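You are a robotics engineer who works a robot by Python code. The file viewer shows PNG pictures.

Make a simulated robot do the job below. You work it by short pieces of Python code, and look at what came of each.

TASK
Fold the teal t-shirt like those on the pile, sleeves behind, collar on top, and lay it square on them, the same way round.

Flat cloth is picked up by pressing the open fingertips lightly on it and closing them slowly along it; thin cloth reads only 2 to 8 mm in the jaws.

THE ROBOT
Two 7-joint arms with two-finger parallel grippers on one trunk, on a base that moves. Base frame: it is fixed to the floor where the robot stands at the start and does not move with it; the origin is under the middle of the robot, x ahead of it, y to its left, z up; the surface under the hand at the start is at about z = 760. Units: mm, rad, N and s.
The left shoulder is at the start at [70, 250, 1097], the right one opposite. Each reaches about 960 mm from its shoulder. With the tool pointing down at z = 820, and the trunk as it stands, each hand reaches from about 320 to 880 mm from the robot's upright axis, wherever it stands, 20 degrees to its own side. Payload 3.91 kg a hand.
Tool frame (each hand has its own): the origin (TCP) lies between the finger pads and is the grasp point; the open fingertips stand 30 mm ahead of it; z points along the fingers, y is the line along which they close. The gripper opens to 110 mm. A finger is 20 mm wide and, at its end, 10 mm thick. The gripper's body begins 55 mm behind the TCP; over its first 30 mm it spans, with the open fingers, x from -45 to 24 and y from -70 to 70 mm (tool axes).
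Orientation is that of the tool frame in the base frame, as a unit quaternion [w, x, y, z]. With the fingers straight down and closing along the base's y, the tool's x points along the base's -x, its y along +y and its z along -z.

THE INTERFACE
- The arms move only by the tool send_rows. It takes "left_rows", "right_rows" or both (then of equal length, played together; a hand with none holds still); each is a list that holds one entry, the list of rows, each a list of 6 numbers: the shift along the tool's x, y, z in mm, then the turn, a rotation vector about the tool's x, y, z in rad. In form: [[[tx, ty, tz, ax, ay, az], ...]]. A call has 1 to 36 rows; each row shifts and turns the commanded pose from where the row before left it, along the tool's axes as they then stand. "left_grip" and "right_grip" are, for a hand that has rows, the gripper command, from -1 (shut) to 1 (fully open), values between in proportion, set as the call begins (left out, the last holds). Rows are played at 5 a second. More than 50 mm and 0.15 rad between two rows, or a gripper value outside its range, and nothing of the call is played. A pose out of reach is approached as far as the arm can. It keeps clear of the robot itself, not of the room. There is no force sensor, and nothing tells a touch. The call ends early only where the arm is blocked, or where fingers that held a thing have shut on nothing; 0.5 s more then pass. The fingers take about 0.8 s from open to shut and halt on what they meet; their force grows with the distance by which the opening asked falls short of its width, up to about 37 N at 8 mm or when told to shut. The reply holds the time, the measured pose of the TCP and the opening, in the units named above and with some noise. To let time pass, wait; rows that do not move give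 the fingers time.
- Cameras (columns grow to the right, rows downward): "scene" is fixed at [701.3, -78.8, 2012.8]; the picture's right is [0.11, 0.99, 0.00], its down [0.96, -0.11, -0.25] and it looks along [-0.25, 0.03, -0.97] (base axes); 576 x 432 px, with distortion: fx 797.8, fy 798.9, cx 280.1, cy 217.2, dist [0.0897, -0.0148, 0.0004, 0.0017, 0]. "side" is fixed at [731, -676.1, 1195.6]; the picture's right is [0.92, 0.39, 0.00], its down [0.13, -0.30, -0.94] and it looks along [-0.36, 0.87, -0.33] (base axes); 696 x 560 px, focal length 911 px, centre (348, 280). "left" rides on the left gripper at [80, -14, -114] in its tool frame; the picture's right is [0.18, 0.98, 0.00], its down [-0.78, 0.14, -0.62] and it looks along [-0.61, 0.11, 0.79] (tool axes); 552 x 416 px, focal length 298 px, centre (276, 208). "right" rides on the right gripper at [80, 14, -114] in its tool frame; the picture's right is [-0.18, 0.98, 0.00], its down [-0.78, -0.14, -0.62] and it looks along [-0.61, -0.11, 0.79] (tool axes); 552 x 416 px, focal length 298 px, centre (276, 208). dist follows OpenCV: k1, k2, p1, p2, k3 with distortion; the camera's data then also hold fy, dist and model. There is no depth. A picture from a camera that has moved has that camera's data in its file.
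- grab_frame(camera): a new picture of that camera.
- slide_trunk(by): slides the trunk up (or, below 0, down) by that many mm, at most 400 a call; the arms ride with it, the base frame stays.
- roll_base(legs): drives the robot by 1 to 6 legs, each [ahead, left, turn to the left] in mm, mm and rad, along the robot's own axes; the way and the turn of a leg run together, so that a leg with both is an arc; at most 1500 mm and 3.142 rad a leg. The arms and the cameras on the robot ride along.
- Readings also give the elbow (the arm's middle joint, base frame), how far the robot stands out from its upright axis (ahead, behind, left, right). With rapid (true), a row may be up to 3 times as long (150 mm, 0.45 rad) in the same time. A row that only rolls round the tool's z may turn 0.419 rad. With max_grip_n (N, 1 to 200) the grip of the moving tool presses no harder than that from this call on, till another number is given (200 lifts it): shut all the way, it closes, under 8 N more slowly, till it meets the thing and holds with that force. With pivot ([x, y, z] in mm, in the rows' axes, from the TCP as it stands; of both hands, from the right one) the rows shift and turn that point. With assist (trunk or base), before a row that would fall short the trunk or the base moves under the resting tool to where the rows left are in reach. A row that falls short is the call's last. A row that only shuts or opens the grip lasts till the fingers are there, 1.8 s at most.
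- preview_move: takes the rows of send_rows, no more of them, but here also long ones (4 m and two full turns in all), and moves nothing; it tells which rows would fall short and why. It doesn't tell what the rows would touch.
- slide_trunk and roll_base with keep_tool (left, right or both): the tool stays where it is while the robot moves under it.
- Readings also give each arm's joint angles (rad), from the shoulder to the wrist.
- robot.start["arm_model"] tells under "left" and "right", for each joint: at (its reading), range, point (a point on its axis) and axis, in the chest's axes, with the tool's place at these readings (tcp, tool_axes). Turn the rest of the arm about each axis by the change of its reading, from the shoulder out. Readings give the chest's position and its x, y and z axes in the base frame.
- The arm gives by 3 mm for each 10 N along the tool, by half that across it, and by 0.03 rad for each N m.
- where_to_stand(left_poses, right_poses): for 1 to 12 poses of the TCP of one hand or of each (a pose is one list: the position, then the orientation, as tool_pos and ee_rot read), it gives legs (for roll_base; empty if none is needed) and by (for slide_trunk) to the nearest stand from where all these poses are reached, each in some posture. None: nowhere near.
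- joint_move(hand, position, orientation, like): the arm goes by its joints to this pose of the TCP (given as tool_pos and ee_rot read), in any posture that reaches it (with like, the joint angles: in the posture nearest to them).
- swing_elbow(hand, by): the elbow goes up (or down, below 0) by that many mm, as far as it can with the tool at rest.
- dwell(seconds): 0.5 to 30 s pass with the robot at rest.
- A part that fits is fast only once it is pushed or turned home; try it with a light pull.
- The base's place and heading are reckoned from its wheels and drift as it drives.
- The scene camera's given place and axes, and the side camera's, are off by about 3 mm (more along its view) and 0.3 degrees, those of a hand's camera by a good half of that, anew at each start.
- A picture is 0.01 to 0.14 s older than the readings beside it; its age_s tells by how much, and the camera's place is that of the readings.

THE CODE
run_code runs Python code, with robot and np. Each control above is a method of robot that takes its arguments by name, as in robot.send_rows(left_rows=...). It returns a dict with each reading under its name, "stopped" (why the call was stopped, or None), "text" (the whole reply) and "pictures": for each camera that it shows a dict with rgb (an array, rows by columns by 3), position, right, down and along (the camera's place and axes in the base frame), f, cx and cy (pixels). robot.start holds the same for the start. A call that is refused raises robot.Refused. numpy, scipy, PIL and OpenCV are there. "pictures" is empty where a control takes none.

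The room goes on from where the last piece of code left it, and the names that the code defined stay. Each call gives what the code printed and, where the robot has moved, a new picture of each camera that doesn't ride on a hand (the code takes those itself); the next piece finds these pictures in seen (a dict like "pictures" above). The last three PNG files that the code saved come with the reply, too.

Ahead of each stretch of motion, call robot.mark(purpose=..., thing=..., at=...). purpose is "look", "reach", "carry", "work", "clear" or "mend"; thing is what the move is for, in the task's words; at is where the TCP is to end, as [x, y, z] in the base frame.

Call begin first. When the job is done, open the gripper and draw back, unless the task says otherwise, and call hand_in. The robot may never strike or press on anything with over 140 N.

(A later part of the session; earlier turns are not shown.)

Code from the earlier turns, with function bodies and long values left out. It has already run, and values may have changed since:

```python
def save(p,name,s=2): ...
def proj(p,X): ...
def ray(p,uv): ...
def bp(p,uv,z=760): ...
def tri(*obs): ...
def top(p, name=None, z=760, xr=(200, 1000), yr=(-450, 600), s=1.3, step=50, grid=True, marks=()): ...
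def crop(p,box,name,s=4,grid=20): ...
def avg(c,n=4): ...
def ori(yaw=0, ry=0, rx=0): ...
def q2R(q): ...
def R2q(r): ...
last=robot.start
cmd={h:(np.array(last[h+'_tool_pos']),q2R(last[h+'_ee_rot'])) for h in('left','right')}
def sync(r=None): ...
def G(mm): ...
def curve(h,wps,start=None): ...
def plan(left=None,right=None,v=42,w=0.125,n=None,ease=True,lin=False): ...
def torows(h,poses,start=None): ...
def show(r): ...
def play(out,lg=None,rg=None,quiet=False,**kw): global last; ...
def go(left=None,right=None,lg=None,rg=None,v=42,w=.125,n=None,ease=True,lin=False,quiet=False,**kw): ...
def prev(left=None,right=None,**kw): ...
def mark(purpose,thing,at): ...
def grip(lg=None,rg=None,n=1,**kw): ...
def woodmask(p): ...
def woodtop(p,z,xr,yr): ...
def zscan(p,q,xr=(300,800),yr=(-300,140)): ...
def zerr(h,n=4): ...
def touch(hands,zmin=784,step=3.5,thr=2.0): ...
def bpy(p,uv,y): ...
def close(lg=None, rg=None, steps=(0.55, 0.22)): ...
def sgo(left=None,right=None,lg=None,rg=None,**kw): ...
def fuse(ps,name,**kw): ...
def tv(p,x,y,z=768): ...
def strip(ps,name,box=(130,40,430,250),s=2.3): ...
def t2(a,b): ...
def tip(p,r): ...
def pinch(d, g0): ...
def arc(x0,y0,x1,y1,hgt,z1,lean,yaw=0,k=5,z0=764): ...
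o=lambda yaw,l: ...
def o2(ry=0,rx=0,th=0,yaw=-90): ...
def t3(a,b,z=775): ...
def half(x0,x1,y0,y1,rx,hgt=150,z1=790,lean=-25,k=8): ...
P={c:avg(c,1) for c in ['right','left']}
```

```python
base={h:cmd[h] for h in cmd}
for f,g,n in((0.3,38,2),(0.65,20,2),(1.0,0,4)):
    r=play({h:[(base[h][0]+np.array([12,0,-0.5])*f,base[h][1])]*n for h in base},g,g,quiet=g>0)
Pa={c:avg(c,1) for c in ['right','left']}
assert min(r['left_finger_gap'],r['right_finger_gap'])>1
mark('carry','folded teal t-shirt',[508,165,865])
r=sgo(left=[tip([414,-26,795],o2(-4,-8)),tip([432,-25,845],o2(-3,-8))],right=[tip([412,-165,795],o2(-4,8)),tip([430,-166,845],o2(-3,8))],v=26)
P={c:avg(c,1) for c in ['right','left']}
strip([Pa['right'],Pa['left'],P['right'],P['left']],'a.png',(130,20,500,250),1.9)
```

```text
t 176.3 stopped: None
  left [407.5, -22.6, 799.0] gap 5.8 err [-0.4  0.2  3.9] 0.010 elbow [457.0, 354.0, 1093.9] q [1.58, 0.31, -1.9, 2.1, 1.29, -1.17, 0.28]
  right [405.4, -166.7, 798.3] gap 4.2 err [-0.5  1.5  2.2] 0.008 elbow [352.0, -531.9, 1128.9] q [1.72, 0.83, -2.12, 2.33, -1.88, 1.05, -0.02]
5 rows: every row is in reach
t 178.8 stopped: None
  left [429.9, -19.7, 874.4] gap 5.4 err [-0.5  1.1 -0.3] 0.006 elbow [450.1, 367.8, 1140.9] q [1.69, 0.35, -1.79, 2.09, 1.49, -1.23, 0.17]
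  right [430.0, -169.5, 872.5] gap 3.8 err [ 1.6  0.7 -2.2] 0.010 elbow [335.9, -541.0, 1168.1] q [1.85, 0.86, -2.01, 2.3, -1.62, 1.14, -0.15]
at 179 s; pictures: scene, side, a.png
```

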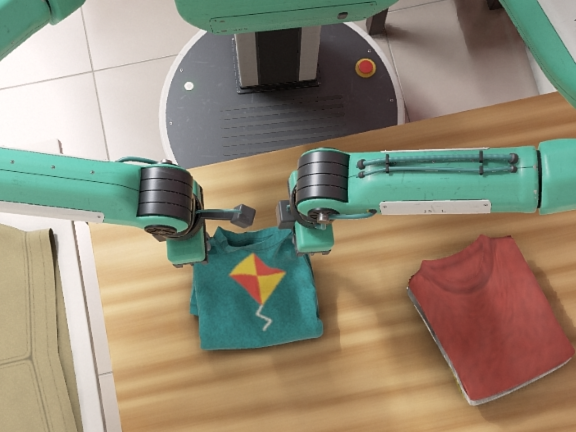

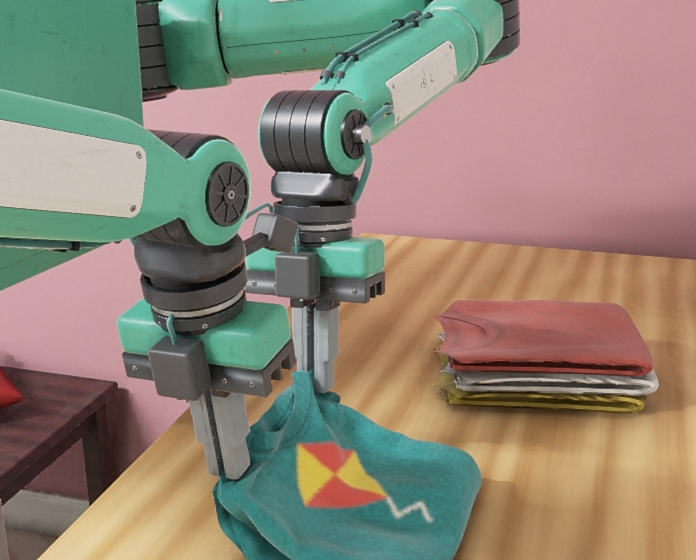

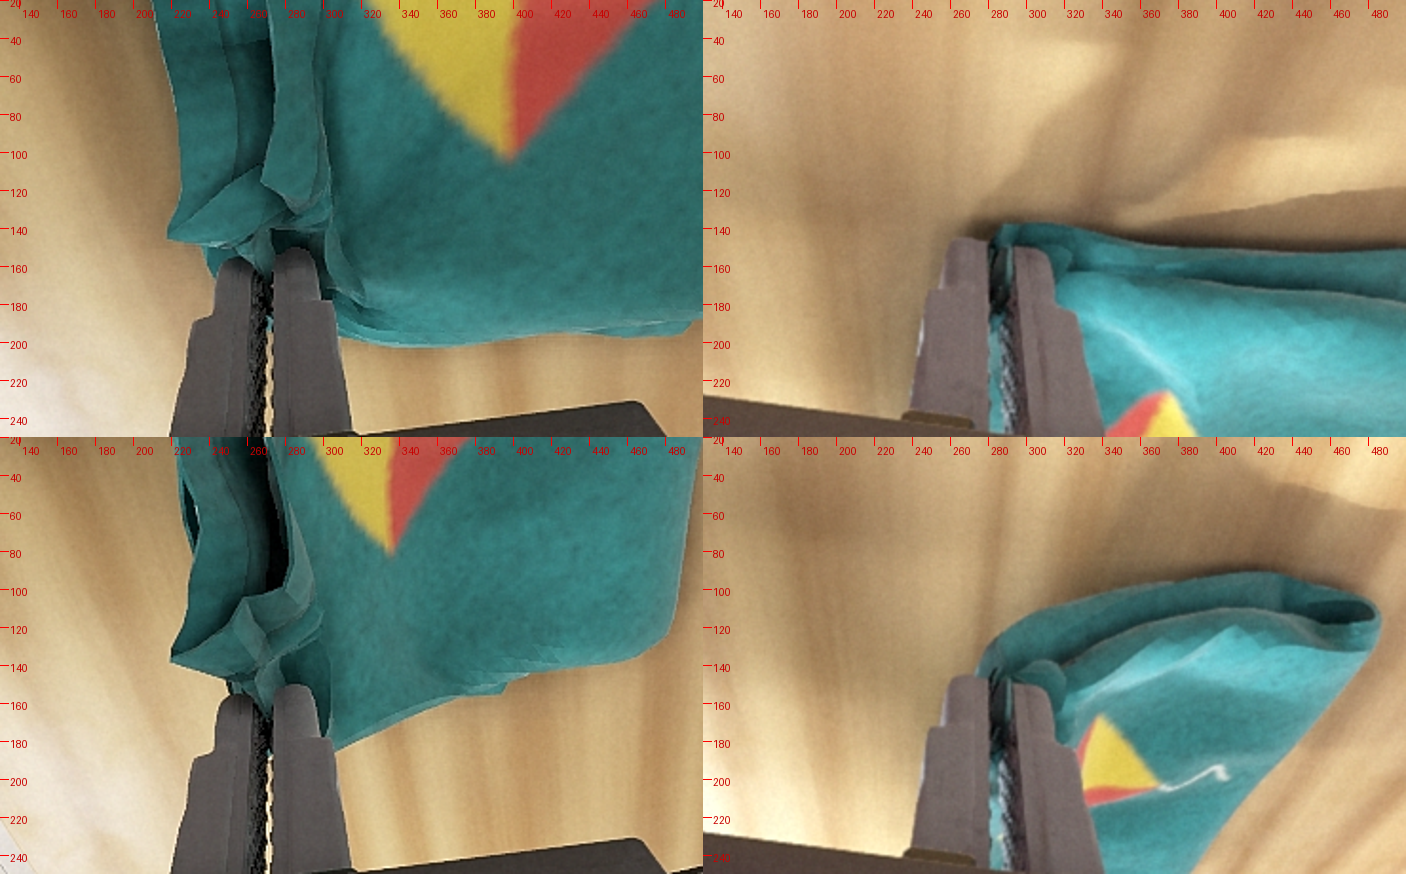

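```python
TH=18.3; U=np.array([np.cos(np.radians(TH)),np.sin(np.radians(TH)),0])
def pair(c,th,ry,sep=142):
    v=np.array([-np.sin(np.radians(th)),np.cos(np.radians(th)),0]); c=np.array(c,float)
    return tip(c+v*sep/2,o2(ry,-8,th)),tip(c-v*sep/2,o2(ry,8,th))
def pairs(L):
    w=[pair(*a) for a in L]; return [a for a,b in w],[b for a,b in w]
FIN=np.array([518,233,0.])
C0=FIN+U*152+[0,0,1022]
print(C0)
wl,wr=pairs([([495,-95,905],0,-2),([555,-80,975],2,0),([605,30,1028],8,0),([648,200,1030],16,0),(C0,TH,0)])
mark('carry','folded teal t-shirt',[508,165,865])
r=sgo(left=wl,right=wr,v=30)
P={c:avg(c,1) for c in ['right','left','scene','side']}
save(P['right'],'a.png',1.5);save(P['left'],'b.png',1.5);crop(P['side'],(400,60,696,440),'c.png',3,20)
```

```text
[ 662.3  280.7 1022. ]
21 rows: right hand would fall short: row 21 (row 21: joint 2 at its end (1 is at the shoulder); short by 13.0 mm and 0.0 rad; no clear posture reaches the last pose from here; it does with the base 100.0 mm ahead and 0.0 to the left; it does with the tool turned by [0.471, -0.227, -0.052] rad about the base axes; with assist the robot looks for a place from which the rows are in reach)
Traceback (most recent call last):
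  File "code65", line 13, in <module>
    r=sgo(left=wl,right=wr,v=30)
  File "code32", line 6, in sgo
    if 'every row is in reach' not in r['text']: raise RuntimeError('not in reach')
                                                 ^^^^^^^^^^^^^^^^^^^^^^^^^^^^^^^^^^
RuntimeError: not in reach
at 180 s; pictures: scene, side
```

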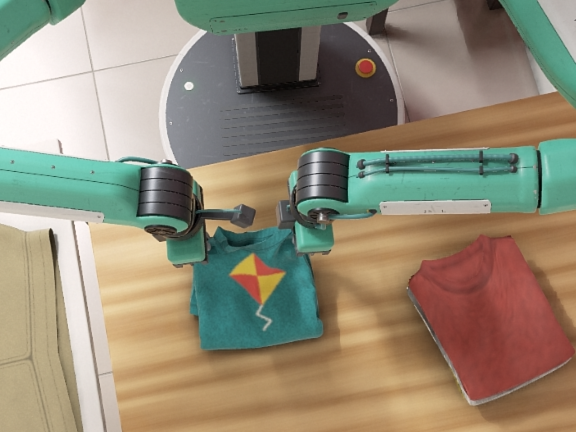

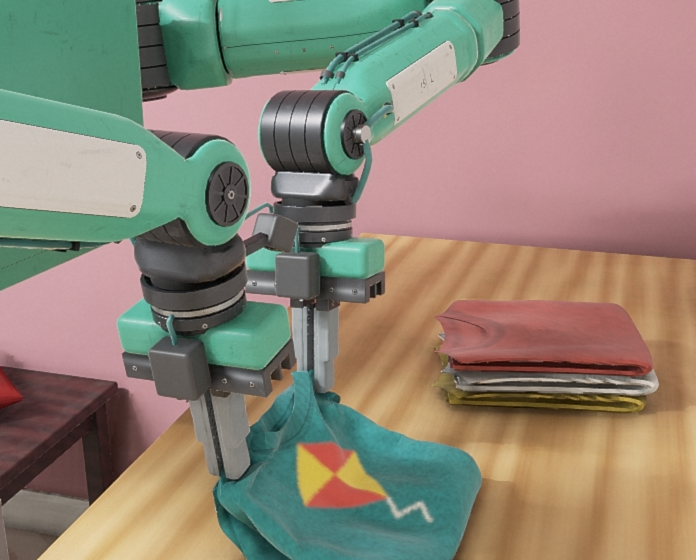

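```python
carry=[([495,-95,905],0,-4),([555,-80,975],2,-6),([605,30,1028],8,-10),([645,200,1030],16,-14),(C0,TH,-15)]
lay=[(FIN+U*150+[0,0,992],TH,-15),(FIN+U*105+[0,0,945],TH,-22),(FIN+U*45+[0,0,882],TH,-30),(FIN+U*8+[0,0,850],TH,-35)]
wl,wr=pairs(carry+lay)
r=prev(left=wl,right=wr,v=30)
```

```text
29 rows: every row is in reach
at 182 s; pictures: scene, side
```

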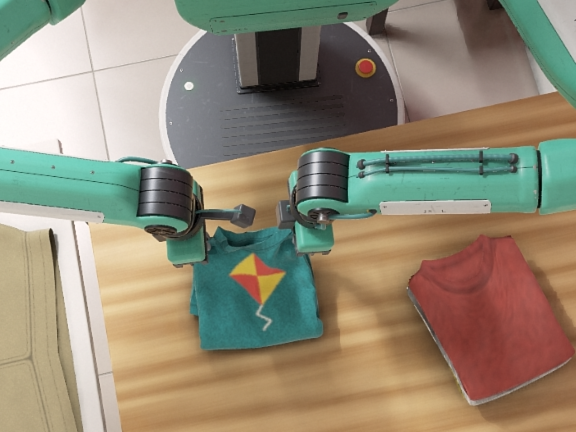

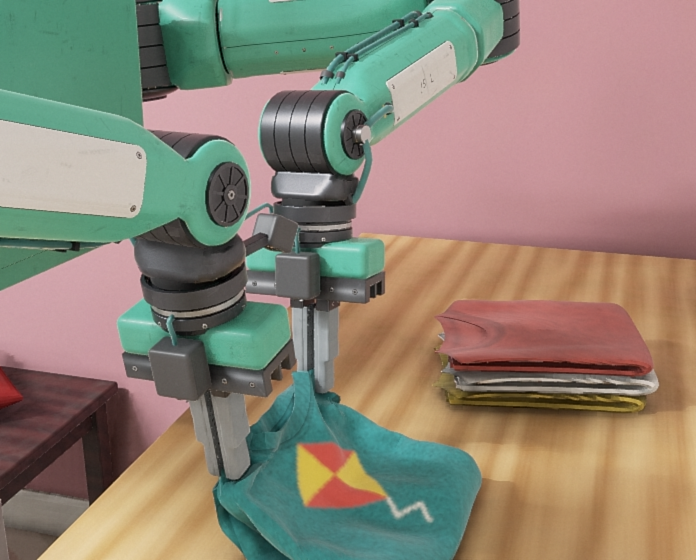

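```python
wl,wr=pairs(carry)
mark('carry','folded teal t-shirt',[508,165,865])
r=go(left=wl,right=wr,v=30)
P={c:avg(c,1) for c in ['right','left','scene','side']}
save(P['right'],'a.png',1.5);save(P['left'],'b.png',1.5);crop(P['side'],(400,60,696,440),'c.png',3,20)
```

```text
t 187.3 stopped: None
  left [630.5, 351.5, 1049.6] gap 5.4 err [-0.9  1.8 -1.1] 0.005 elbow [281.1, 582.0, 1170.0] q [1.92, 1.03, -1.67, 1.73, 1.62, -1.47, -0.57]
  right [680.5, 208.0, 1048.2] gap 3.8 err [ 1.9  1.1 -2.5] 0.010 elbow [438.9, -146.1, 1212.1] q [1.88, -0.21, -1.72, 0.86, -1.28, 1.32, -0.84]
at 188 s; pictures: scene, side, a.png, b.png, c.png
```

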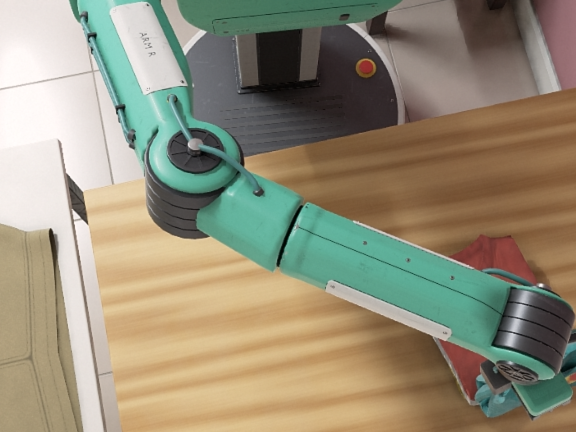

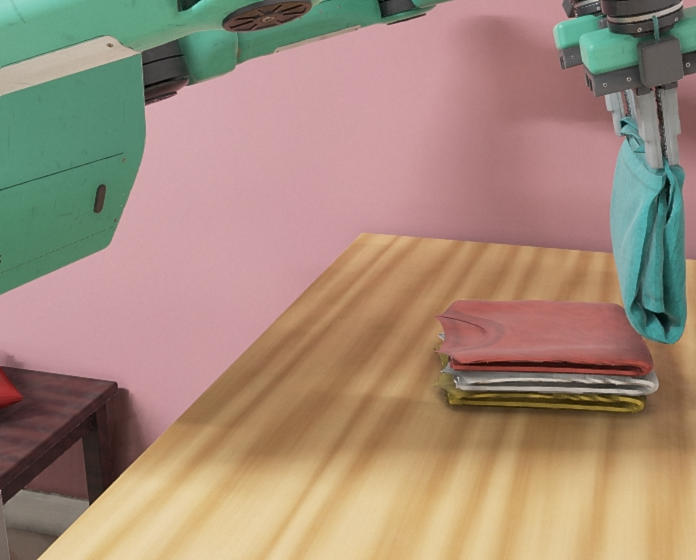

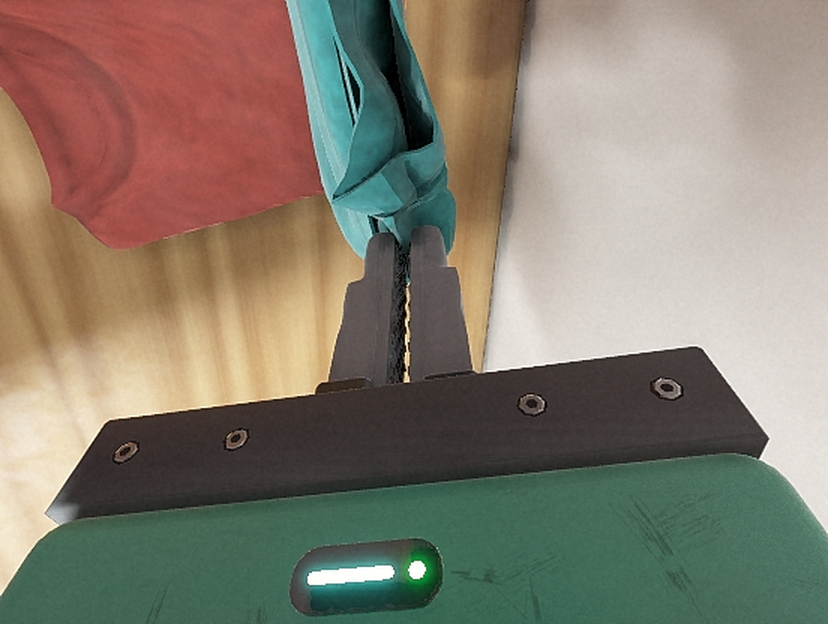

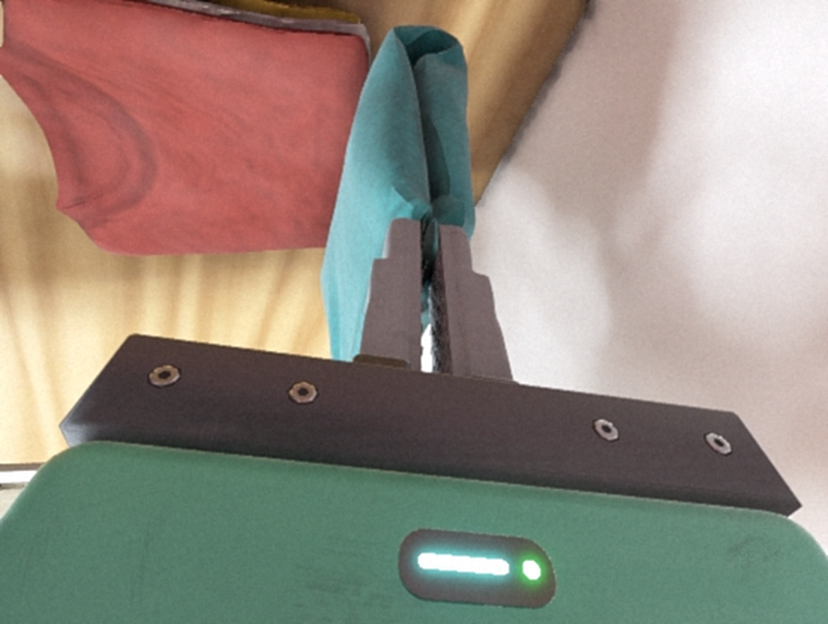

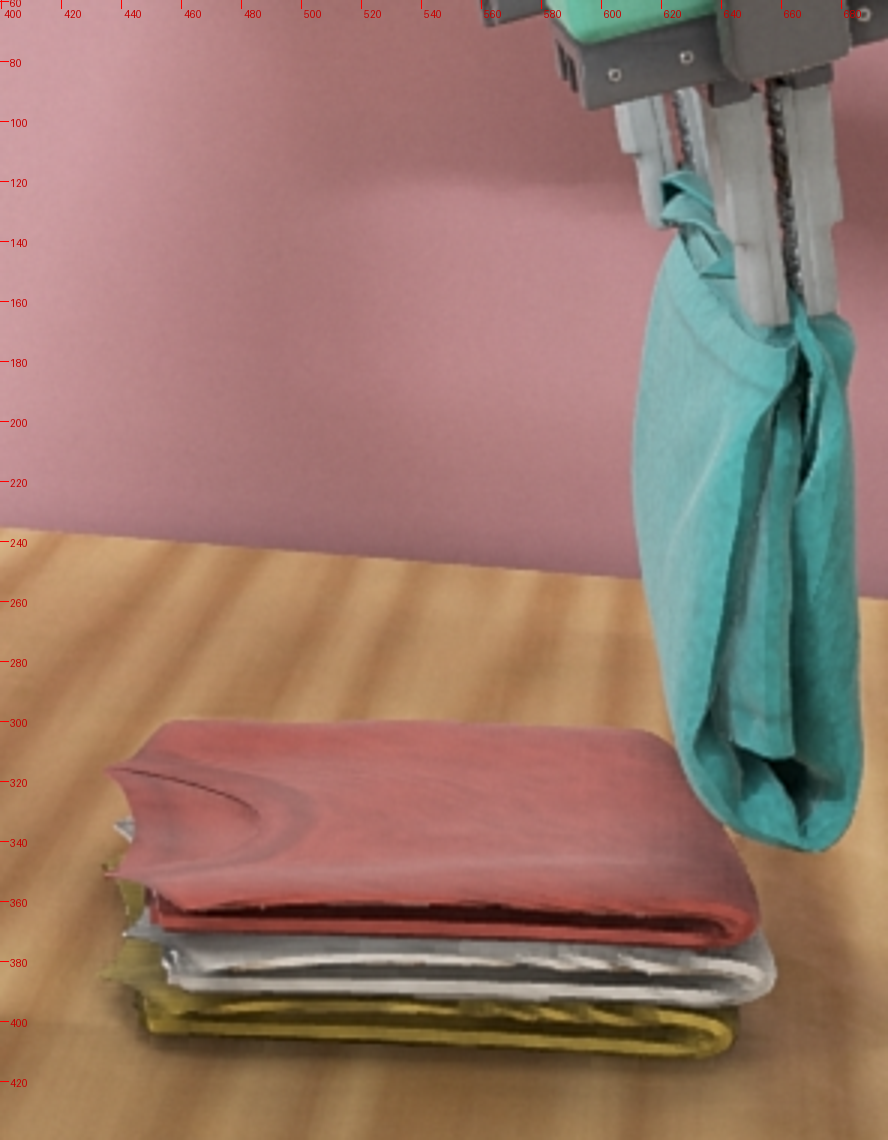

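```python
P={c:avg(c,2) for c in ['right','left','scene','side']};P15=dict(P)
for h in('right','left'):
    t=np.array(last[h+'_tool_pos'])+q2R(last[h+'_ee_rot']).apply([0,0,30]); print(h,t,proj(P['side'],t))
pile=[(512,136),(459,302),(694,197),(643,361),(481,163),(452,257)]
top(P['right'],'a.png',z=822,xr=(430,760),yr=(100,420),s=2.6,step=20,marks=pile);top(P['left'],'b.png',z=822,xr=(430,760),yr=(100,420),s=2.6,step=20,marks=pile);crop(P['side'],(580,80,696,400),'c.png',3.5,10)
```

```text
right [ 686.6  214.1 1019.5] [672.2 163.5]
left [ 639.2  349.9 1020.9] [635.7 134.7]
at 189 s; pictures: a.png, b.png, c.png
```

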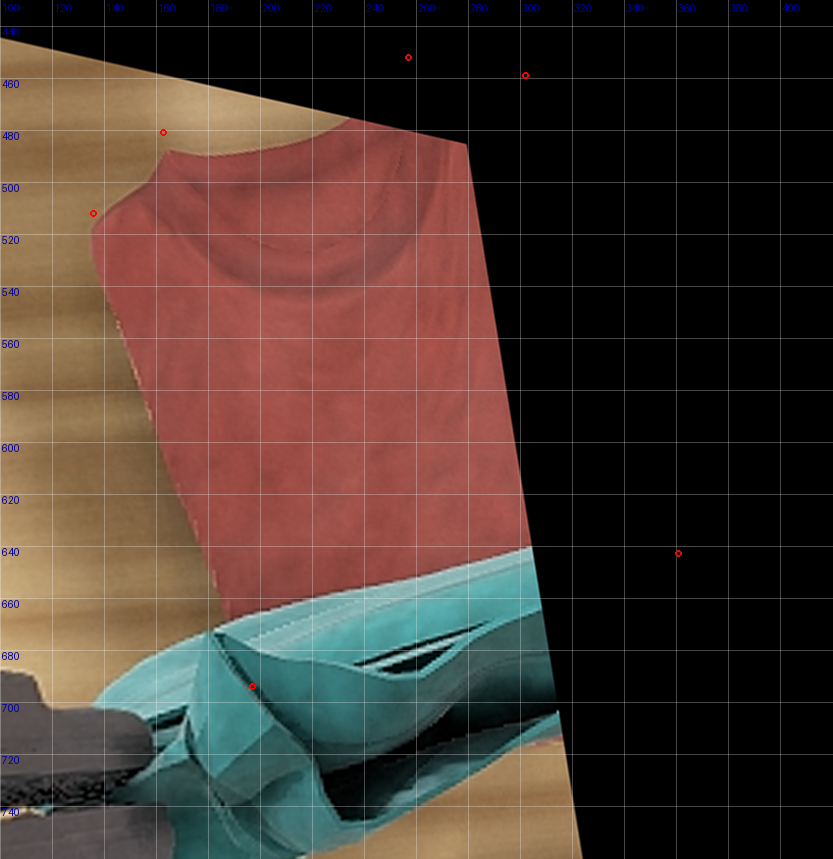

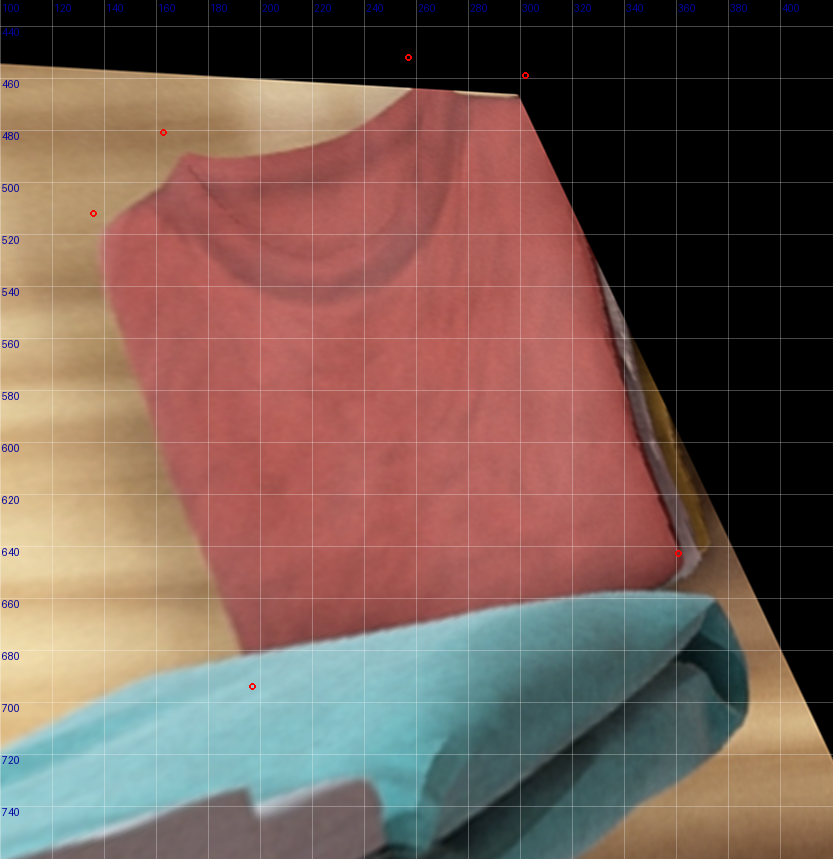

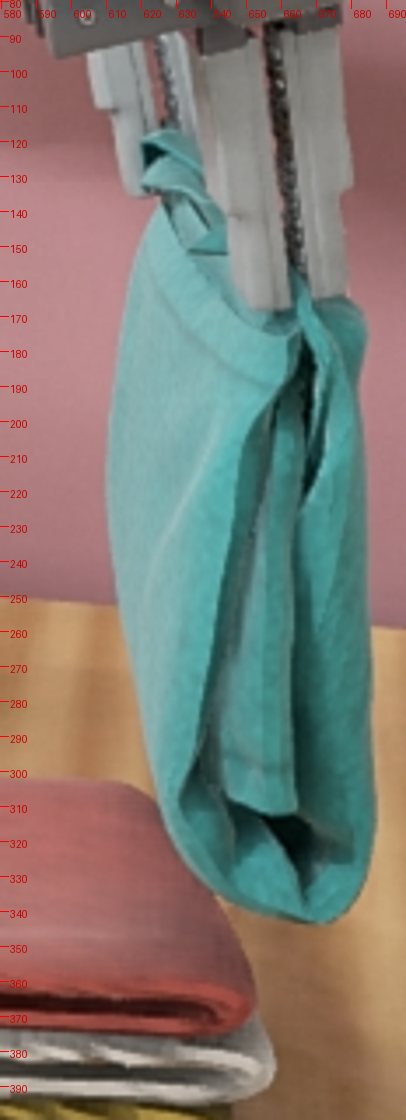

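```python
FIN=np.array([520,232,0.])
lay=[(FIN+U*137+[0,0,1001],TH,-16),(FIN+U*95+[0,0,958],TH,-22),(FIN+U*45+[0,0,900],TH,-30),(FIN+U*10+[0,0,856],TH,-35)]
wl,wr=pairs(lay)
r=sgo(left=wl,right=wr,v=22)
print(r['text'][-330:])
P={c:avg(c,2) for c in ['right','left','scene','side']}
top(P['scene'],'a.png',z=838,xr=(430,760),yr=(100,420),s=2.6,step=20,marks=pile);save(P['left'],'b.png',1.5);crop(P['side'],(400,180,696,440),'c.png',4,20)
```

```text
12 rows: every row is in reach
t 191.4 stopped: None
  left [489.3, 301.2, 878.8] gap 5.1 err [-0.4  0.  -1.5] 0.012 elbow [218.0, 622.1, 1101.2] q [1.64, 1.24, -1.87, 2.41, 0.79, -1.24, 0.04]
  right [538.6, 158.9, 878.0] gap 3.8 err [ 1.7  0.5 -2.3] 0.005 elbow [452.2, -225.0, 1214.2] q [1.89, -0.02, -2.04, 1.79, -2.07, 0.9, 0.17]
's z of: [3.316, -2.967]
right joints allow a turn about the tool's z of: [3.665, -2.094]
trunk travel left (down, up): [-532.0, 408.0]
robot x, y, heading: [-1.2, -1.5, 0.002]
stands out: [560.0, 290.0, 700.0, 320.0]
chest position: [3.9, 1.9, 1096.0]
chest axes: [[1.0, 0.0, -0.0035], [0.0, 1.0, -0.0018], [0.0035, 0.0018, 1.0]]
at 193 s; pictures: scene, side, a.png, b.png, c.png
```

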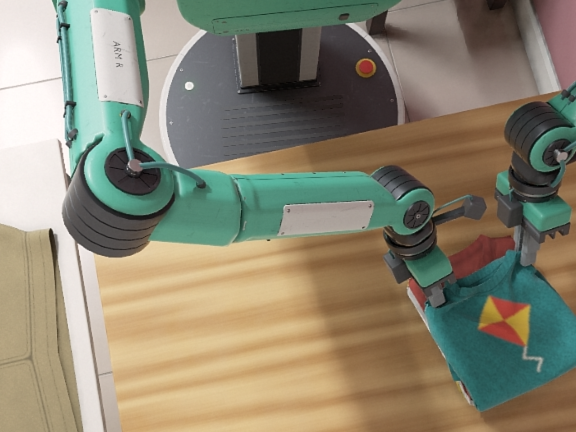

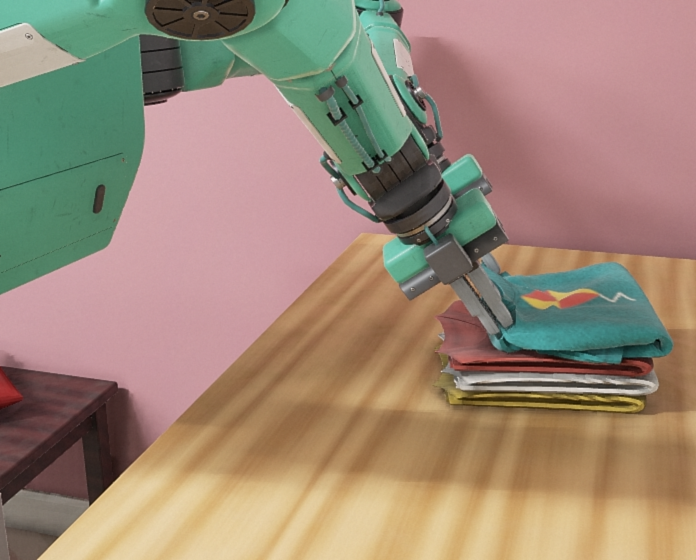

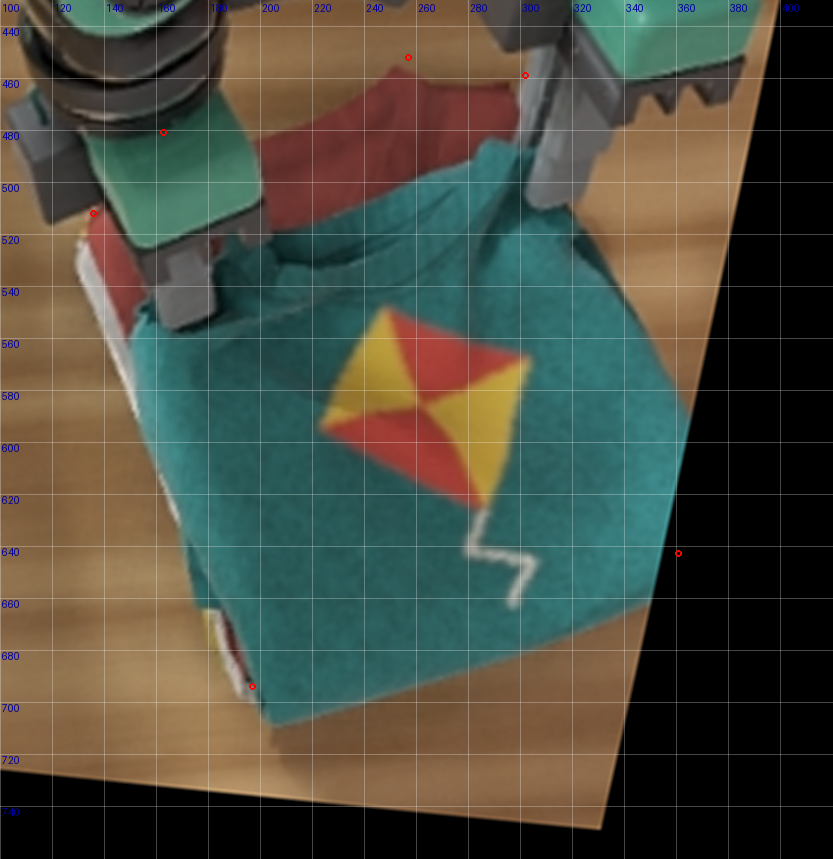

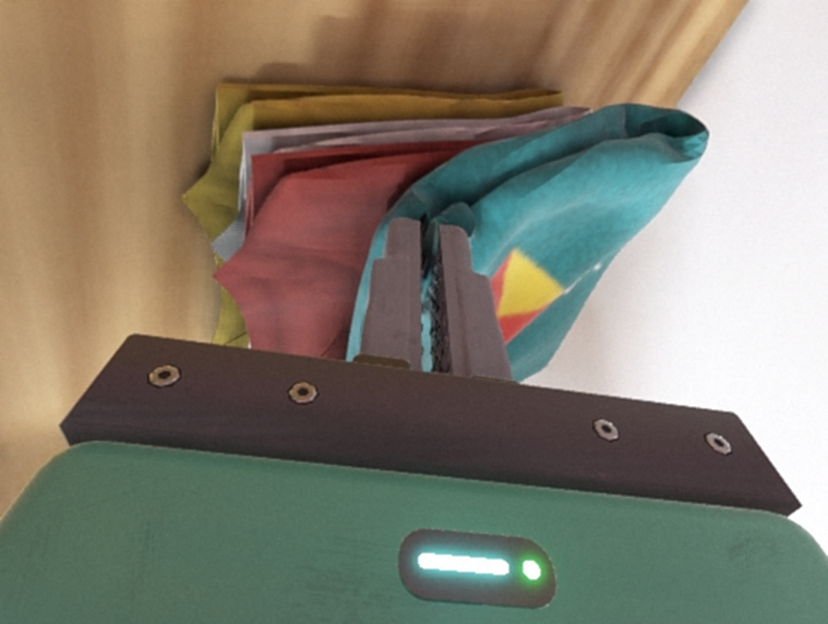

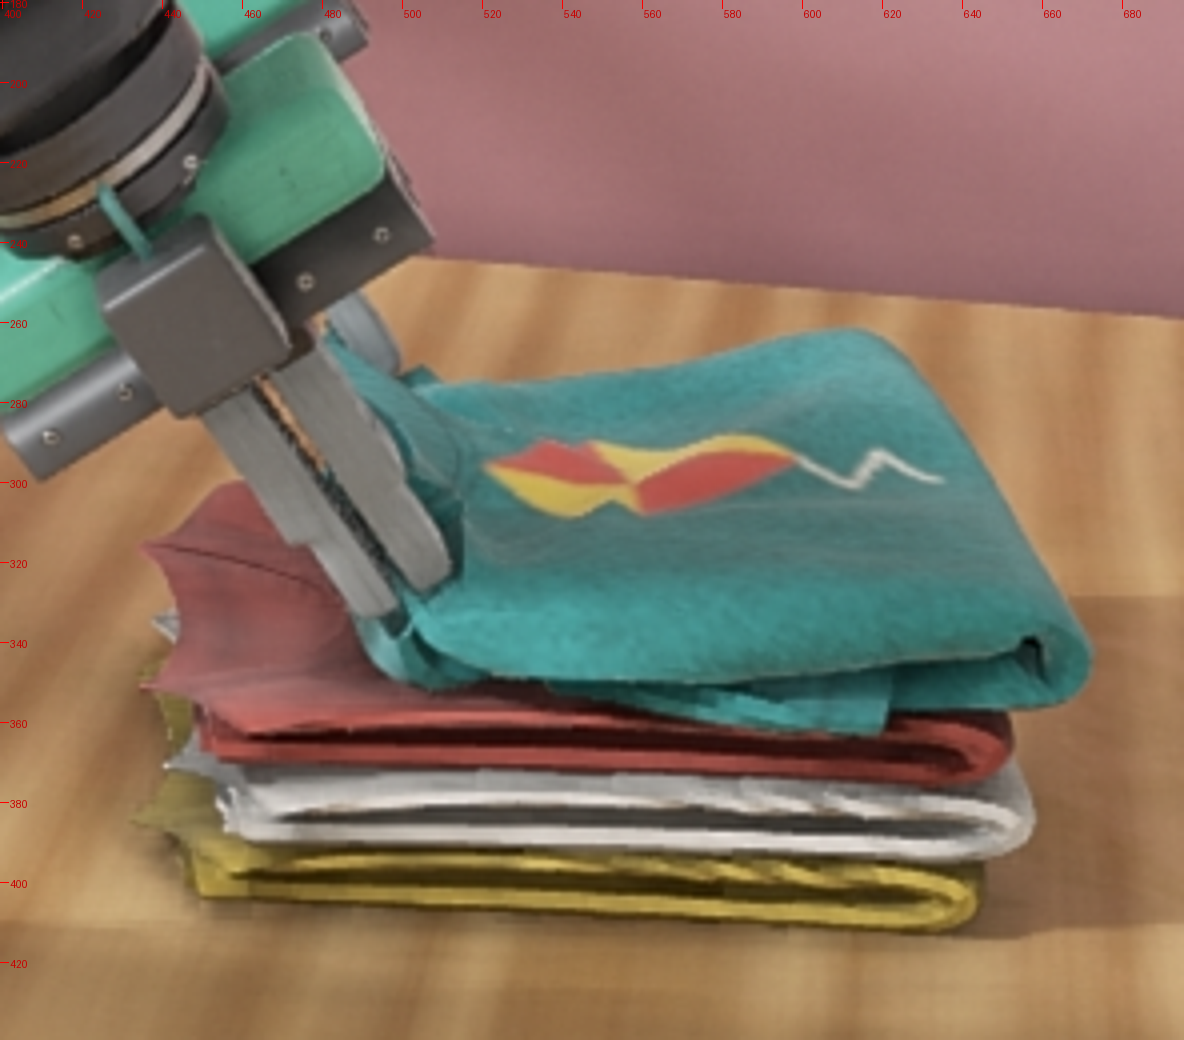

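```python
V=np.array([-U[1],U[0],0])
wl,wr=pairs([(FIN+U*(-6)+V*(-6)+[0,0,847],TH,-33,144)])
r=sgo(left=wl,right=wr,n=4)
P={c:avg(c,2) for c in ['right','left','scene','side']}
top(P['scene'],'a.png',z=842,xr=(430,760),yr=(100,420),s=2.6,step=20,marks=pile);save(P['left'],'b.png',1.5);crop(P['side'],(400,220,696,440),'c.png',4,20)
```

```text
4 rows: every row is in reach
t 194.8 stopped: None
  left [476.4, 292.1, 870.0] gap 5.1 err [-0.5  0.4 -1.9] 0.007 elbow [225.0, 619.0, 1100.8] q [1.65, 1.22, -1.9, 2.43, 0.79, -1.25, 0.08]
  right [525.7, 147.0, 868.7] gap 3.8 err [ 1.  -0.  -3.2] 0.009 elbow [452.8, -233.1, 1210.1] q [1.89, 0.0, -2.05, 1.84, -2.07, 0.9, 0.18]
at 195 s; pictures: scene, side, a.png, b.png, c.png
```

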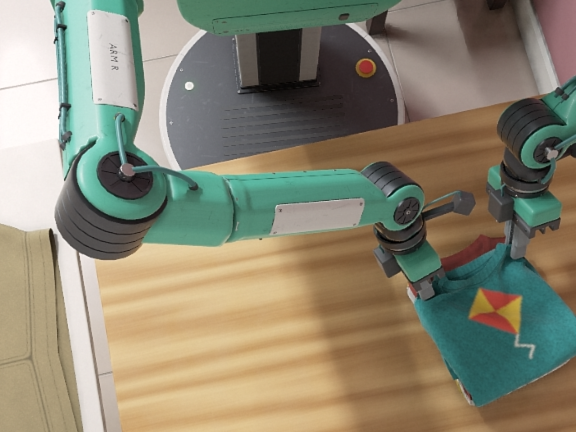

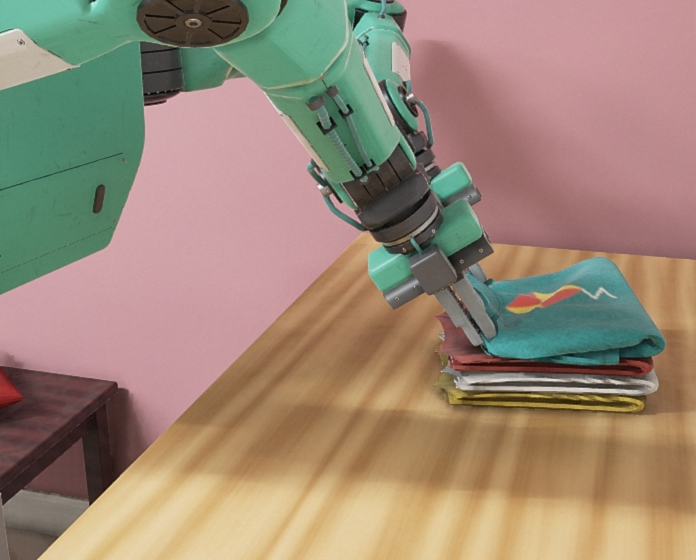

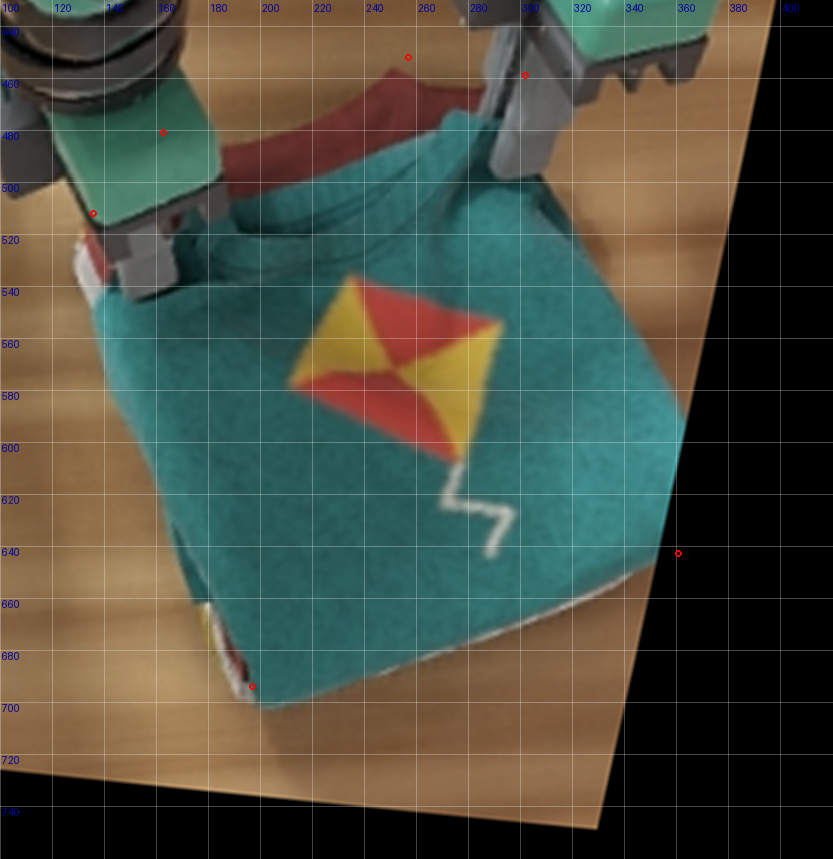

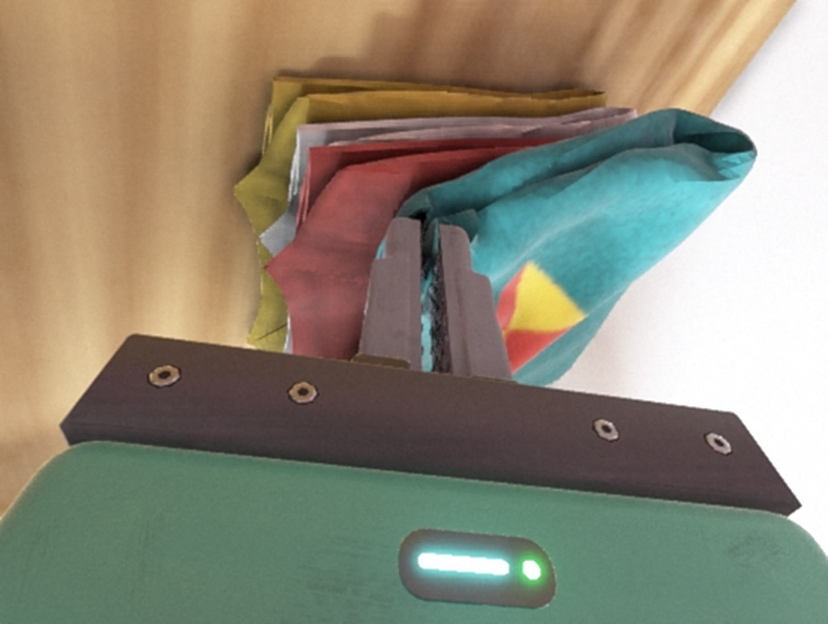

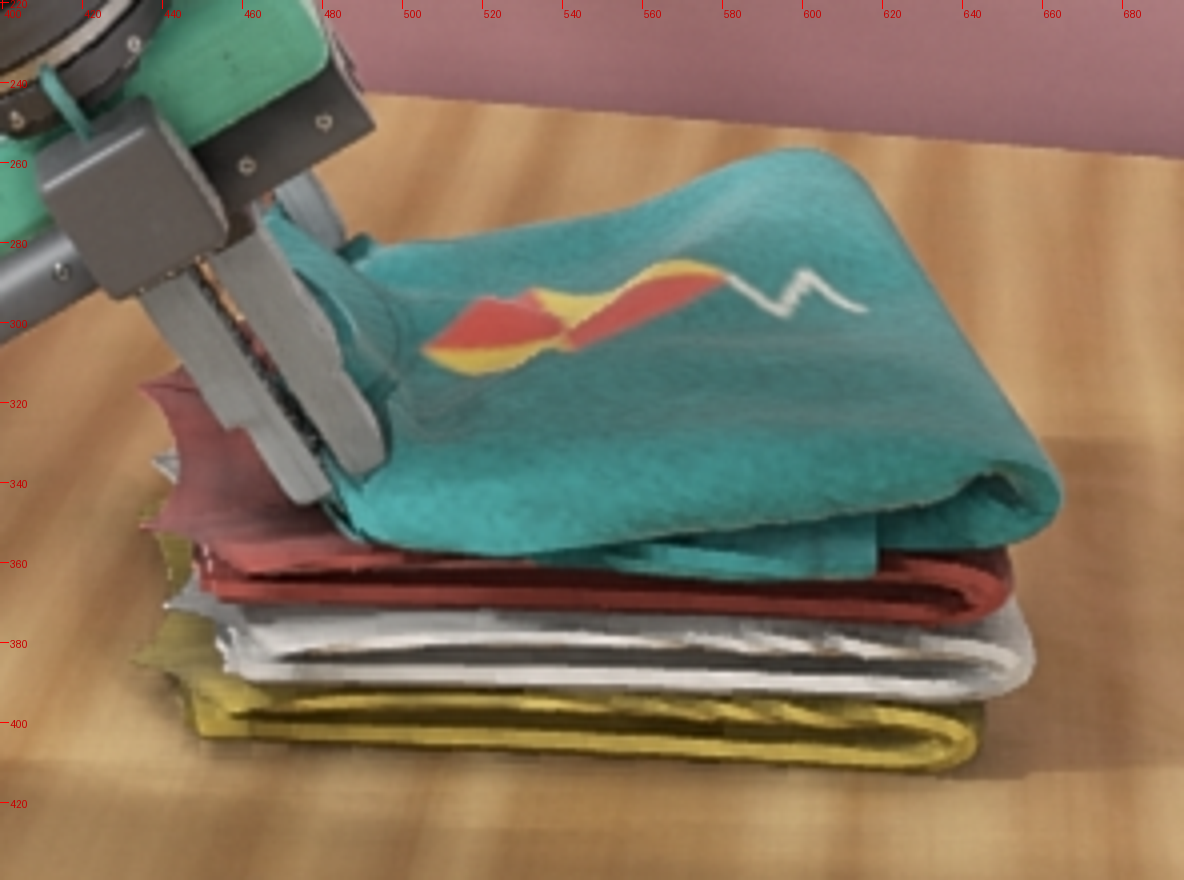

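```python
wl,wr=pairs([(FIN+U*(-8)+V*(-2)+[0,0,846],TH,-33,145)])
r=sgo(left=wl,right=wr,n=2,quiet=True)
mark('clear','folded teal t-shirt',FIN+U*(-65)+[0,0,950])
wl,wr=pairs([(FIN+U*(-14)+V*(-2)+[0,0,846],TH,-32,145)])
r=sgo(left=wl,right=wr,lg=19,rg=19,n=3,quiet=True)
wl,wr=pairs([(FIN+U*(-42)+V*(-2)+[0,0,860],TH,-22,147),(FIN+U*(-62)+V*(-2)+[0,0,890],TH,-12,160),(FIN+U*(-65)+V*(-2)+[0,0,925],TH,-6,190)])
r=sgo(left=wl,right=wr,v=18)
P={c:avg(c,3) for c in ['right','left','scene','side']};P16=dict(P)
top(P['scene'],'a.png',z=842,xr=(430,760),yr=(100,420),s=2.8,step=20,marks=pile);save(P['left'],'b.png',2);crop(P['side'],(400,220,696,440),'c.png',4,20)
```

```text
2 rows: every row is in reach
3 rows: every row is in reach
7 rows: every row is in reach
t 199.7 stopped: None
  left [425.1, 302.7, 951.8] gap 19.2 err [ 0.3 -0.2 -2.7] 0.011 elbow [190.0, 630.9, 1127.0] q [1.84, 1.31, -1.72, 2.35, 1.62, -1.44, -0.21]
  right [488.4, 115.3, 951.6] gap 18.6 err [ 1.3  0.7 -2.9] 0.004 elbow [444.9, -274.8, 1236.0] q [1.94, 0.11, -1.84, 1.75, -1.3, 1.13, -0.33]
at 200 s; pictures: scene, side, a.png, b.png, c.png
```

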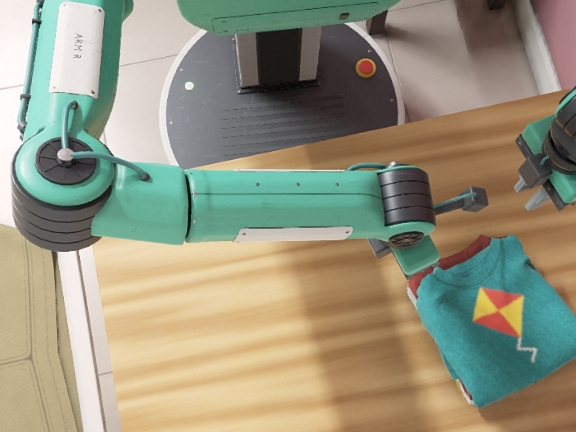

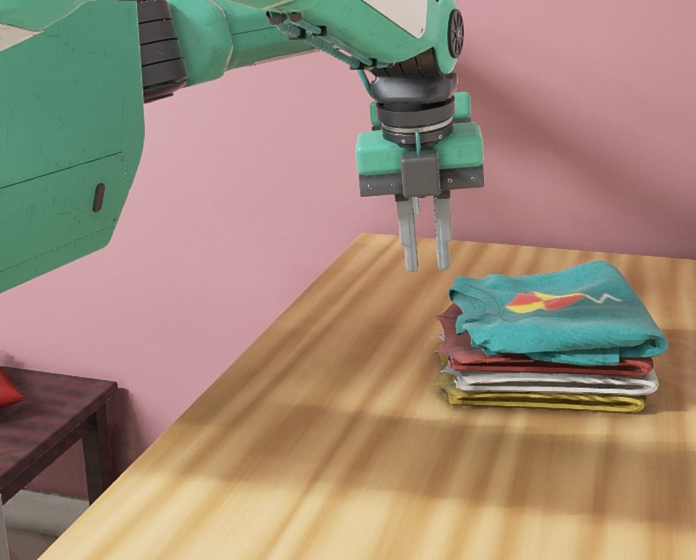

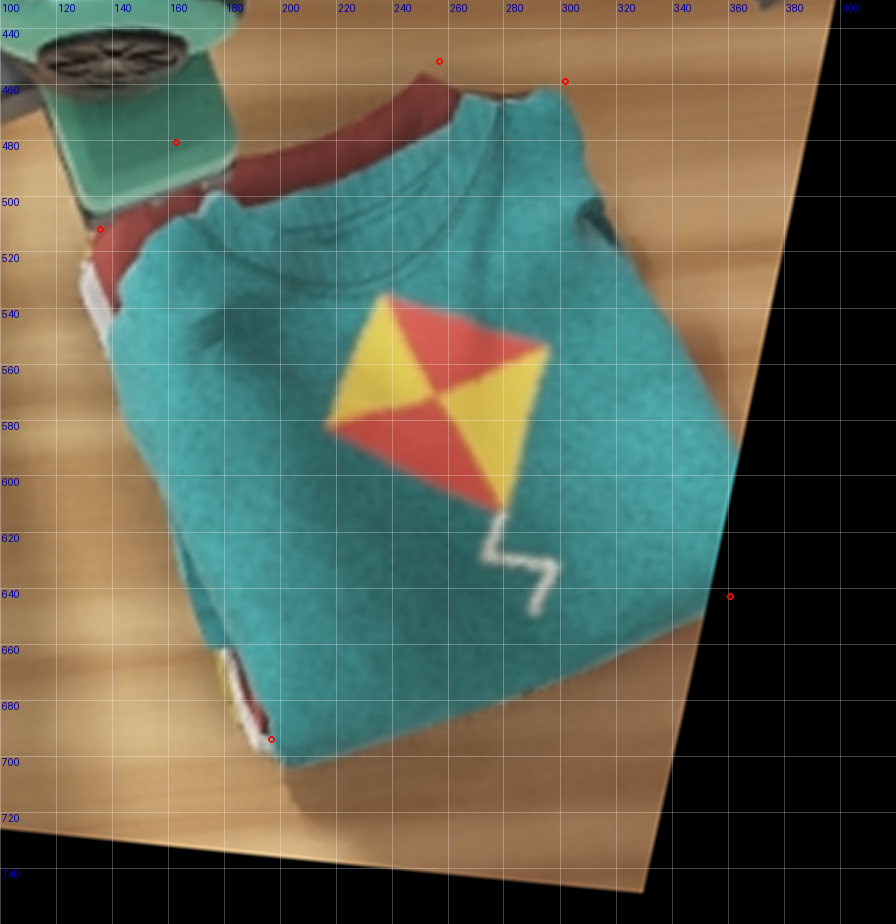

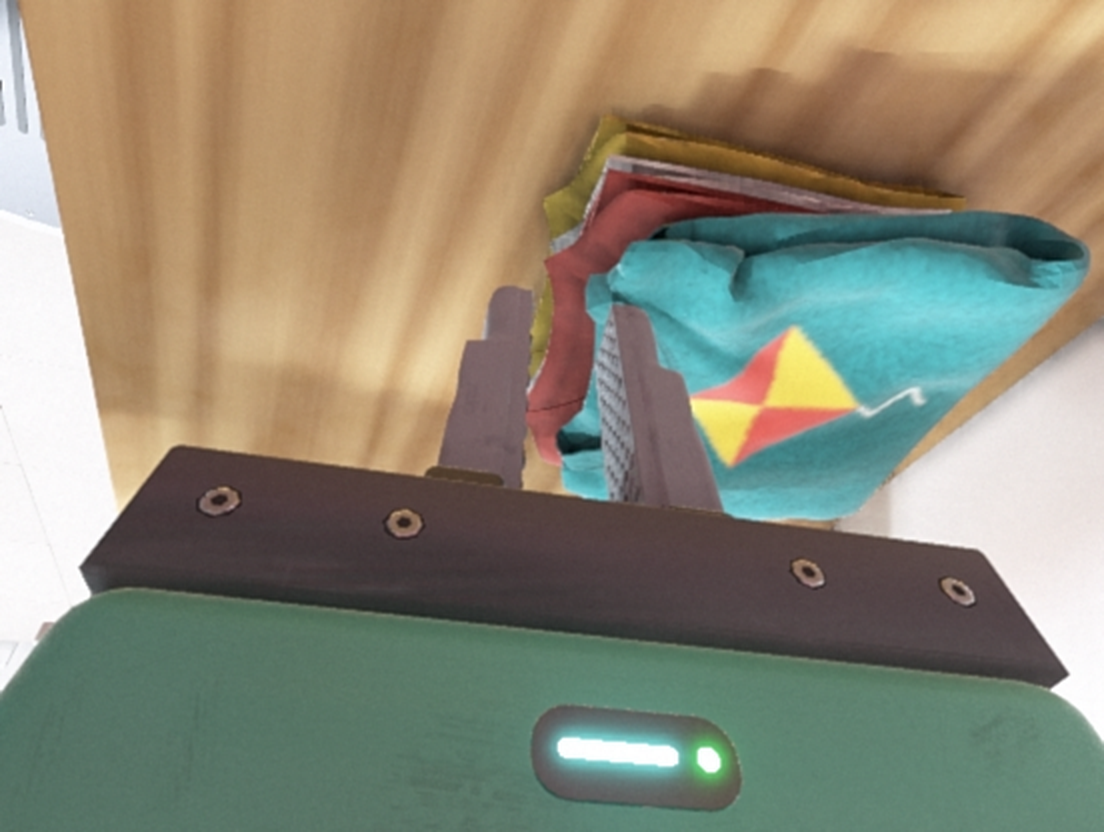

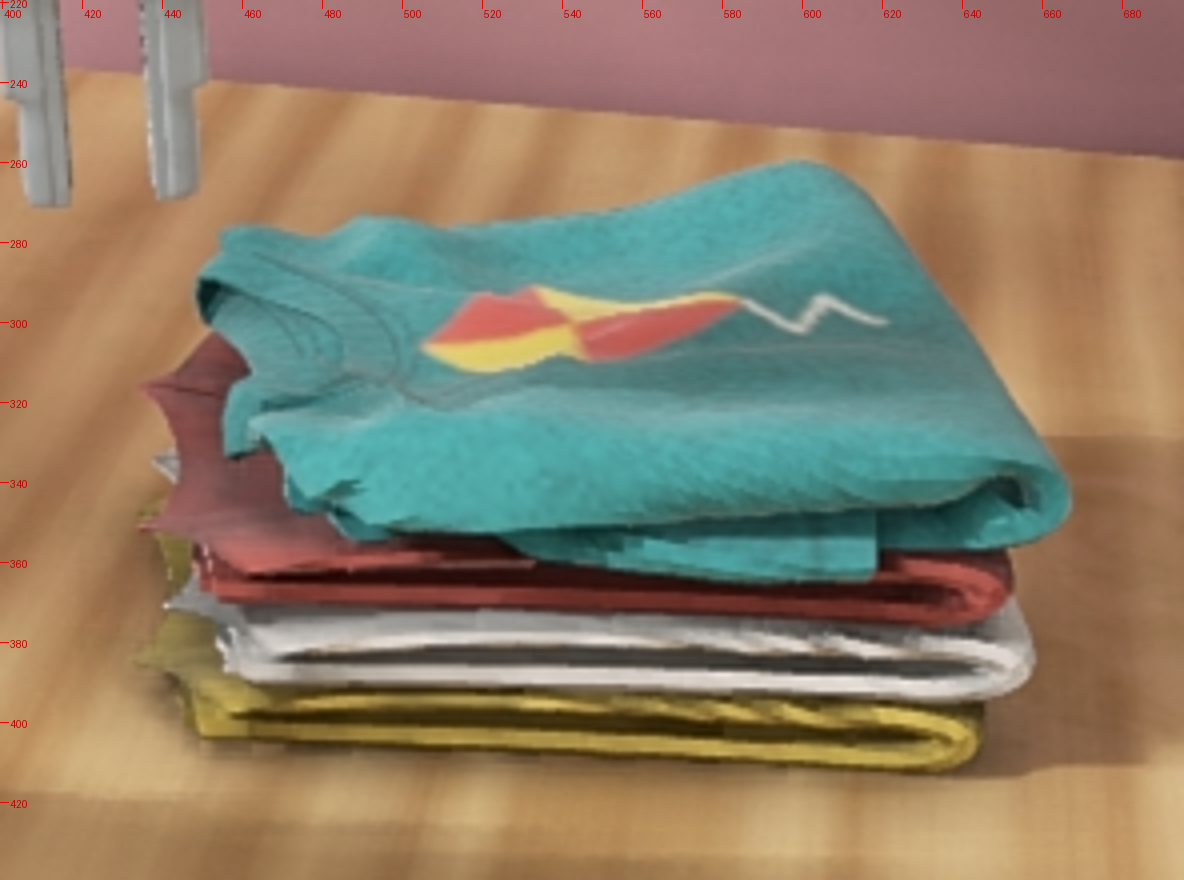

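```python
Sp,Dp,Lp,Rp=P['scene'],P['side'],P['left'],P['right']
crop(Sp,(395,220,576,420),'a.png',5.5,10);crop(Lp,(260,45,552,275),'b.png',4.2,10);save(Rp,'c.png',2)
def uv(X): d=np.array(X)-np.array([577,249,822]); return np.array([d@U,d@V,d[2]]).round(1)
for n,ob in dict(ktop=[(Sp,(480,287)),(Dp,(505,305)),(Lp,(345,202))],kbot=[(Sp,(521,338)),(Dp,(584,294)),(Lp,(430,205))],kleft=[(Sp,(524,296)),(Dp,(533,291)),(Lp,(397,163))],kright=[(Sp,(472,321)),(Dp,(549,309)),(Lp,(366,233))],
   farR=[(Sp,(479,406)),(Dp,(667,345))],farL=[(Dp,(607,261)),(Lp,(540,127))]).items():
    X,e=tri(*ob); print(n,X,uv(X),np.round(e,1))
print('pile',[uv(np.r_[p,822])[:2] for p in pile])
```

```text
ktop [538.3 235.8 851.7] [-40.9  -0.4  29.7] [2.9 5.9 8.4]
kbot [614.4 275.7 861.6] [43.9 13.6 39.6] [1.8 5.7 4.9]
kleft [555.4 295.2 849.9] [-6.  50.7 27.9] [1.  5.1 5. ]
kright [586.3 213.2 860.8] [ -2.4 -36.9  38.8] [2.5 2.8 5. ]
farR [702.  203.8 842.4] [104.5 -82.1  20.4] [0. 0.]
farL [620.1 377.7 867.9] [ 81.3 108.7  45.9] [1.5 1.5]
pile [array([-97.2, -86.9]), array([-95.4,  87.4]), array([ 94.8, -86.1]), array([97.8, 85.6]), array([-118.1,  -51.5]), array([-116.2,   46.8])]
at 200 s; pictures: a.png, b.png, c.png
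```

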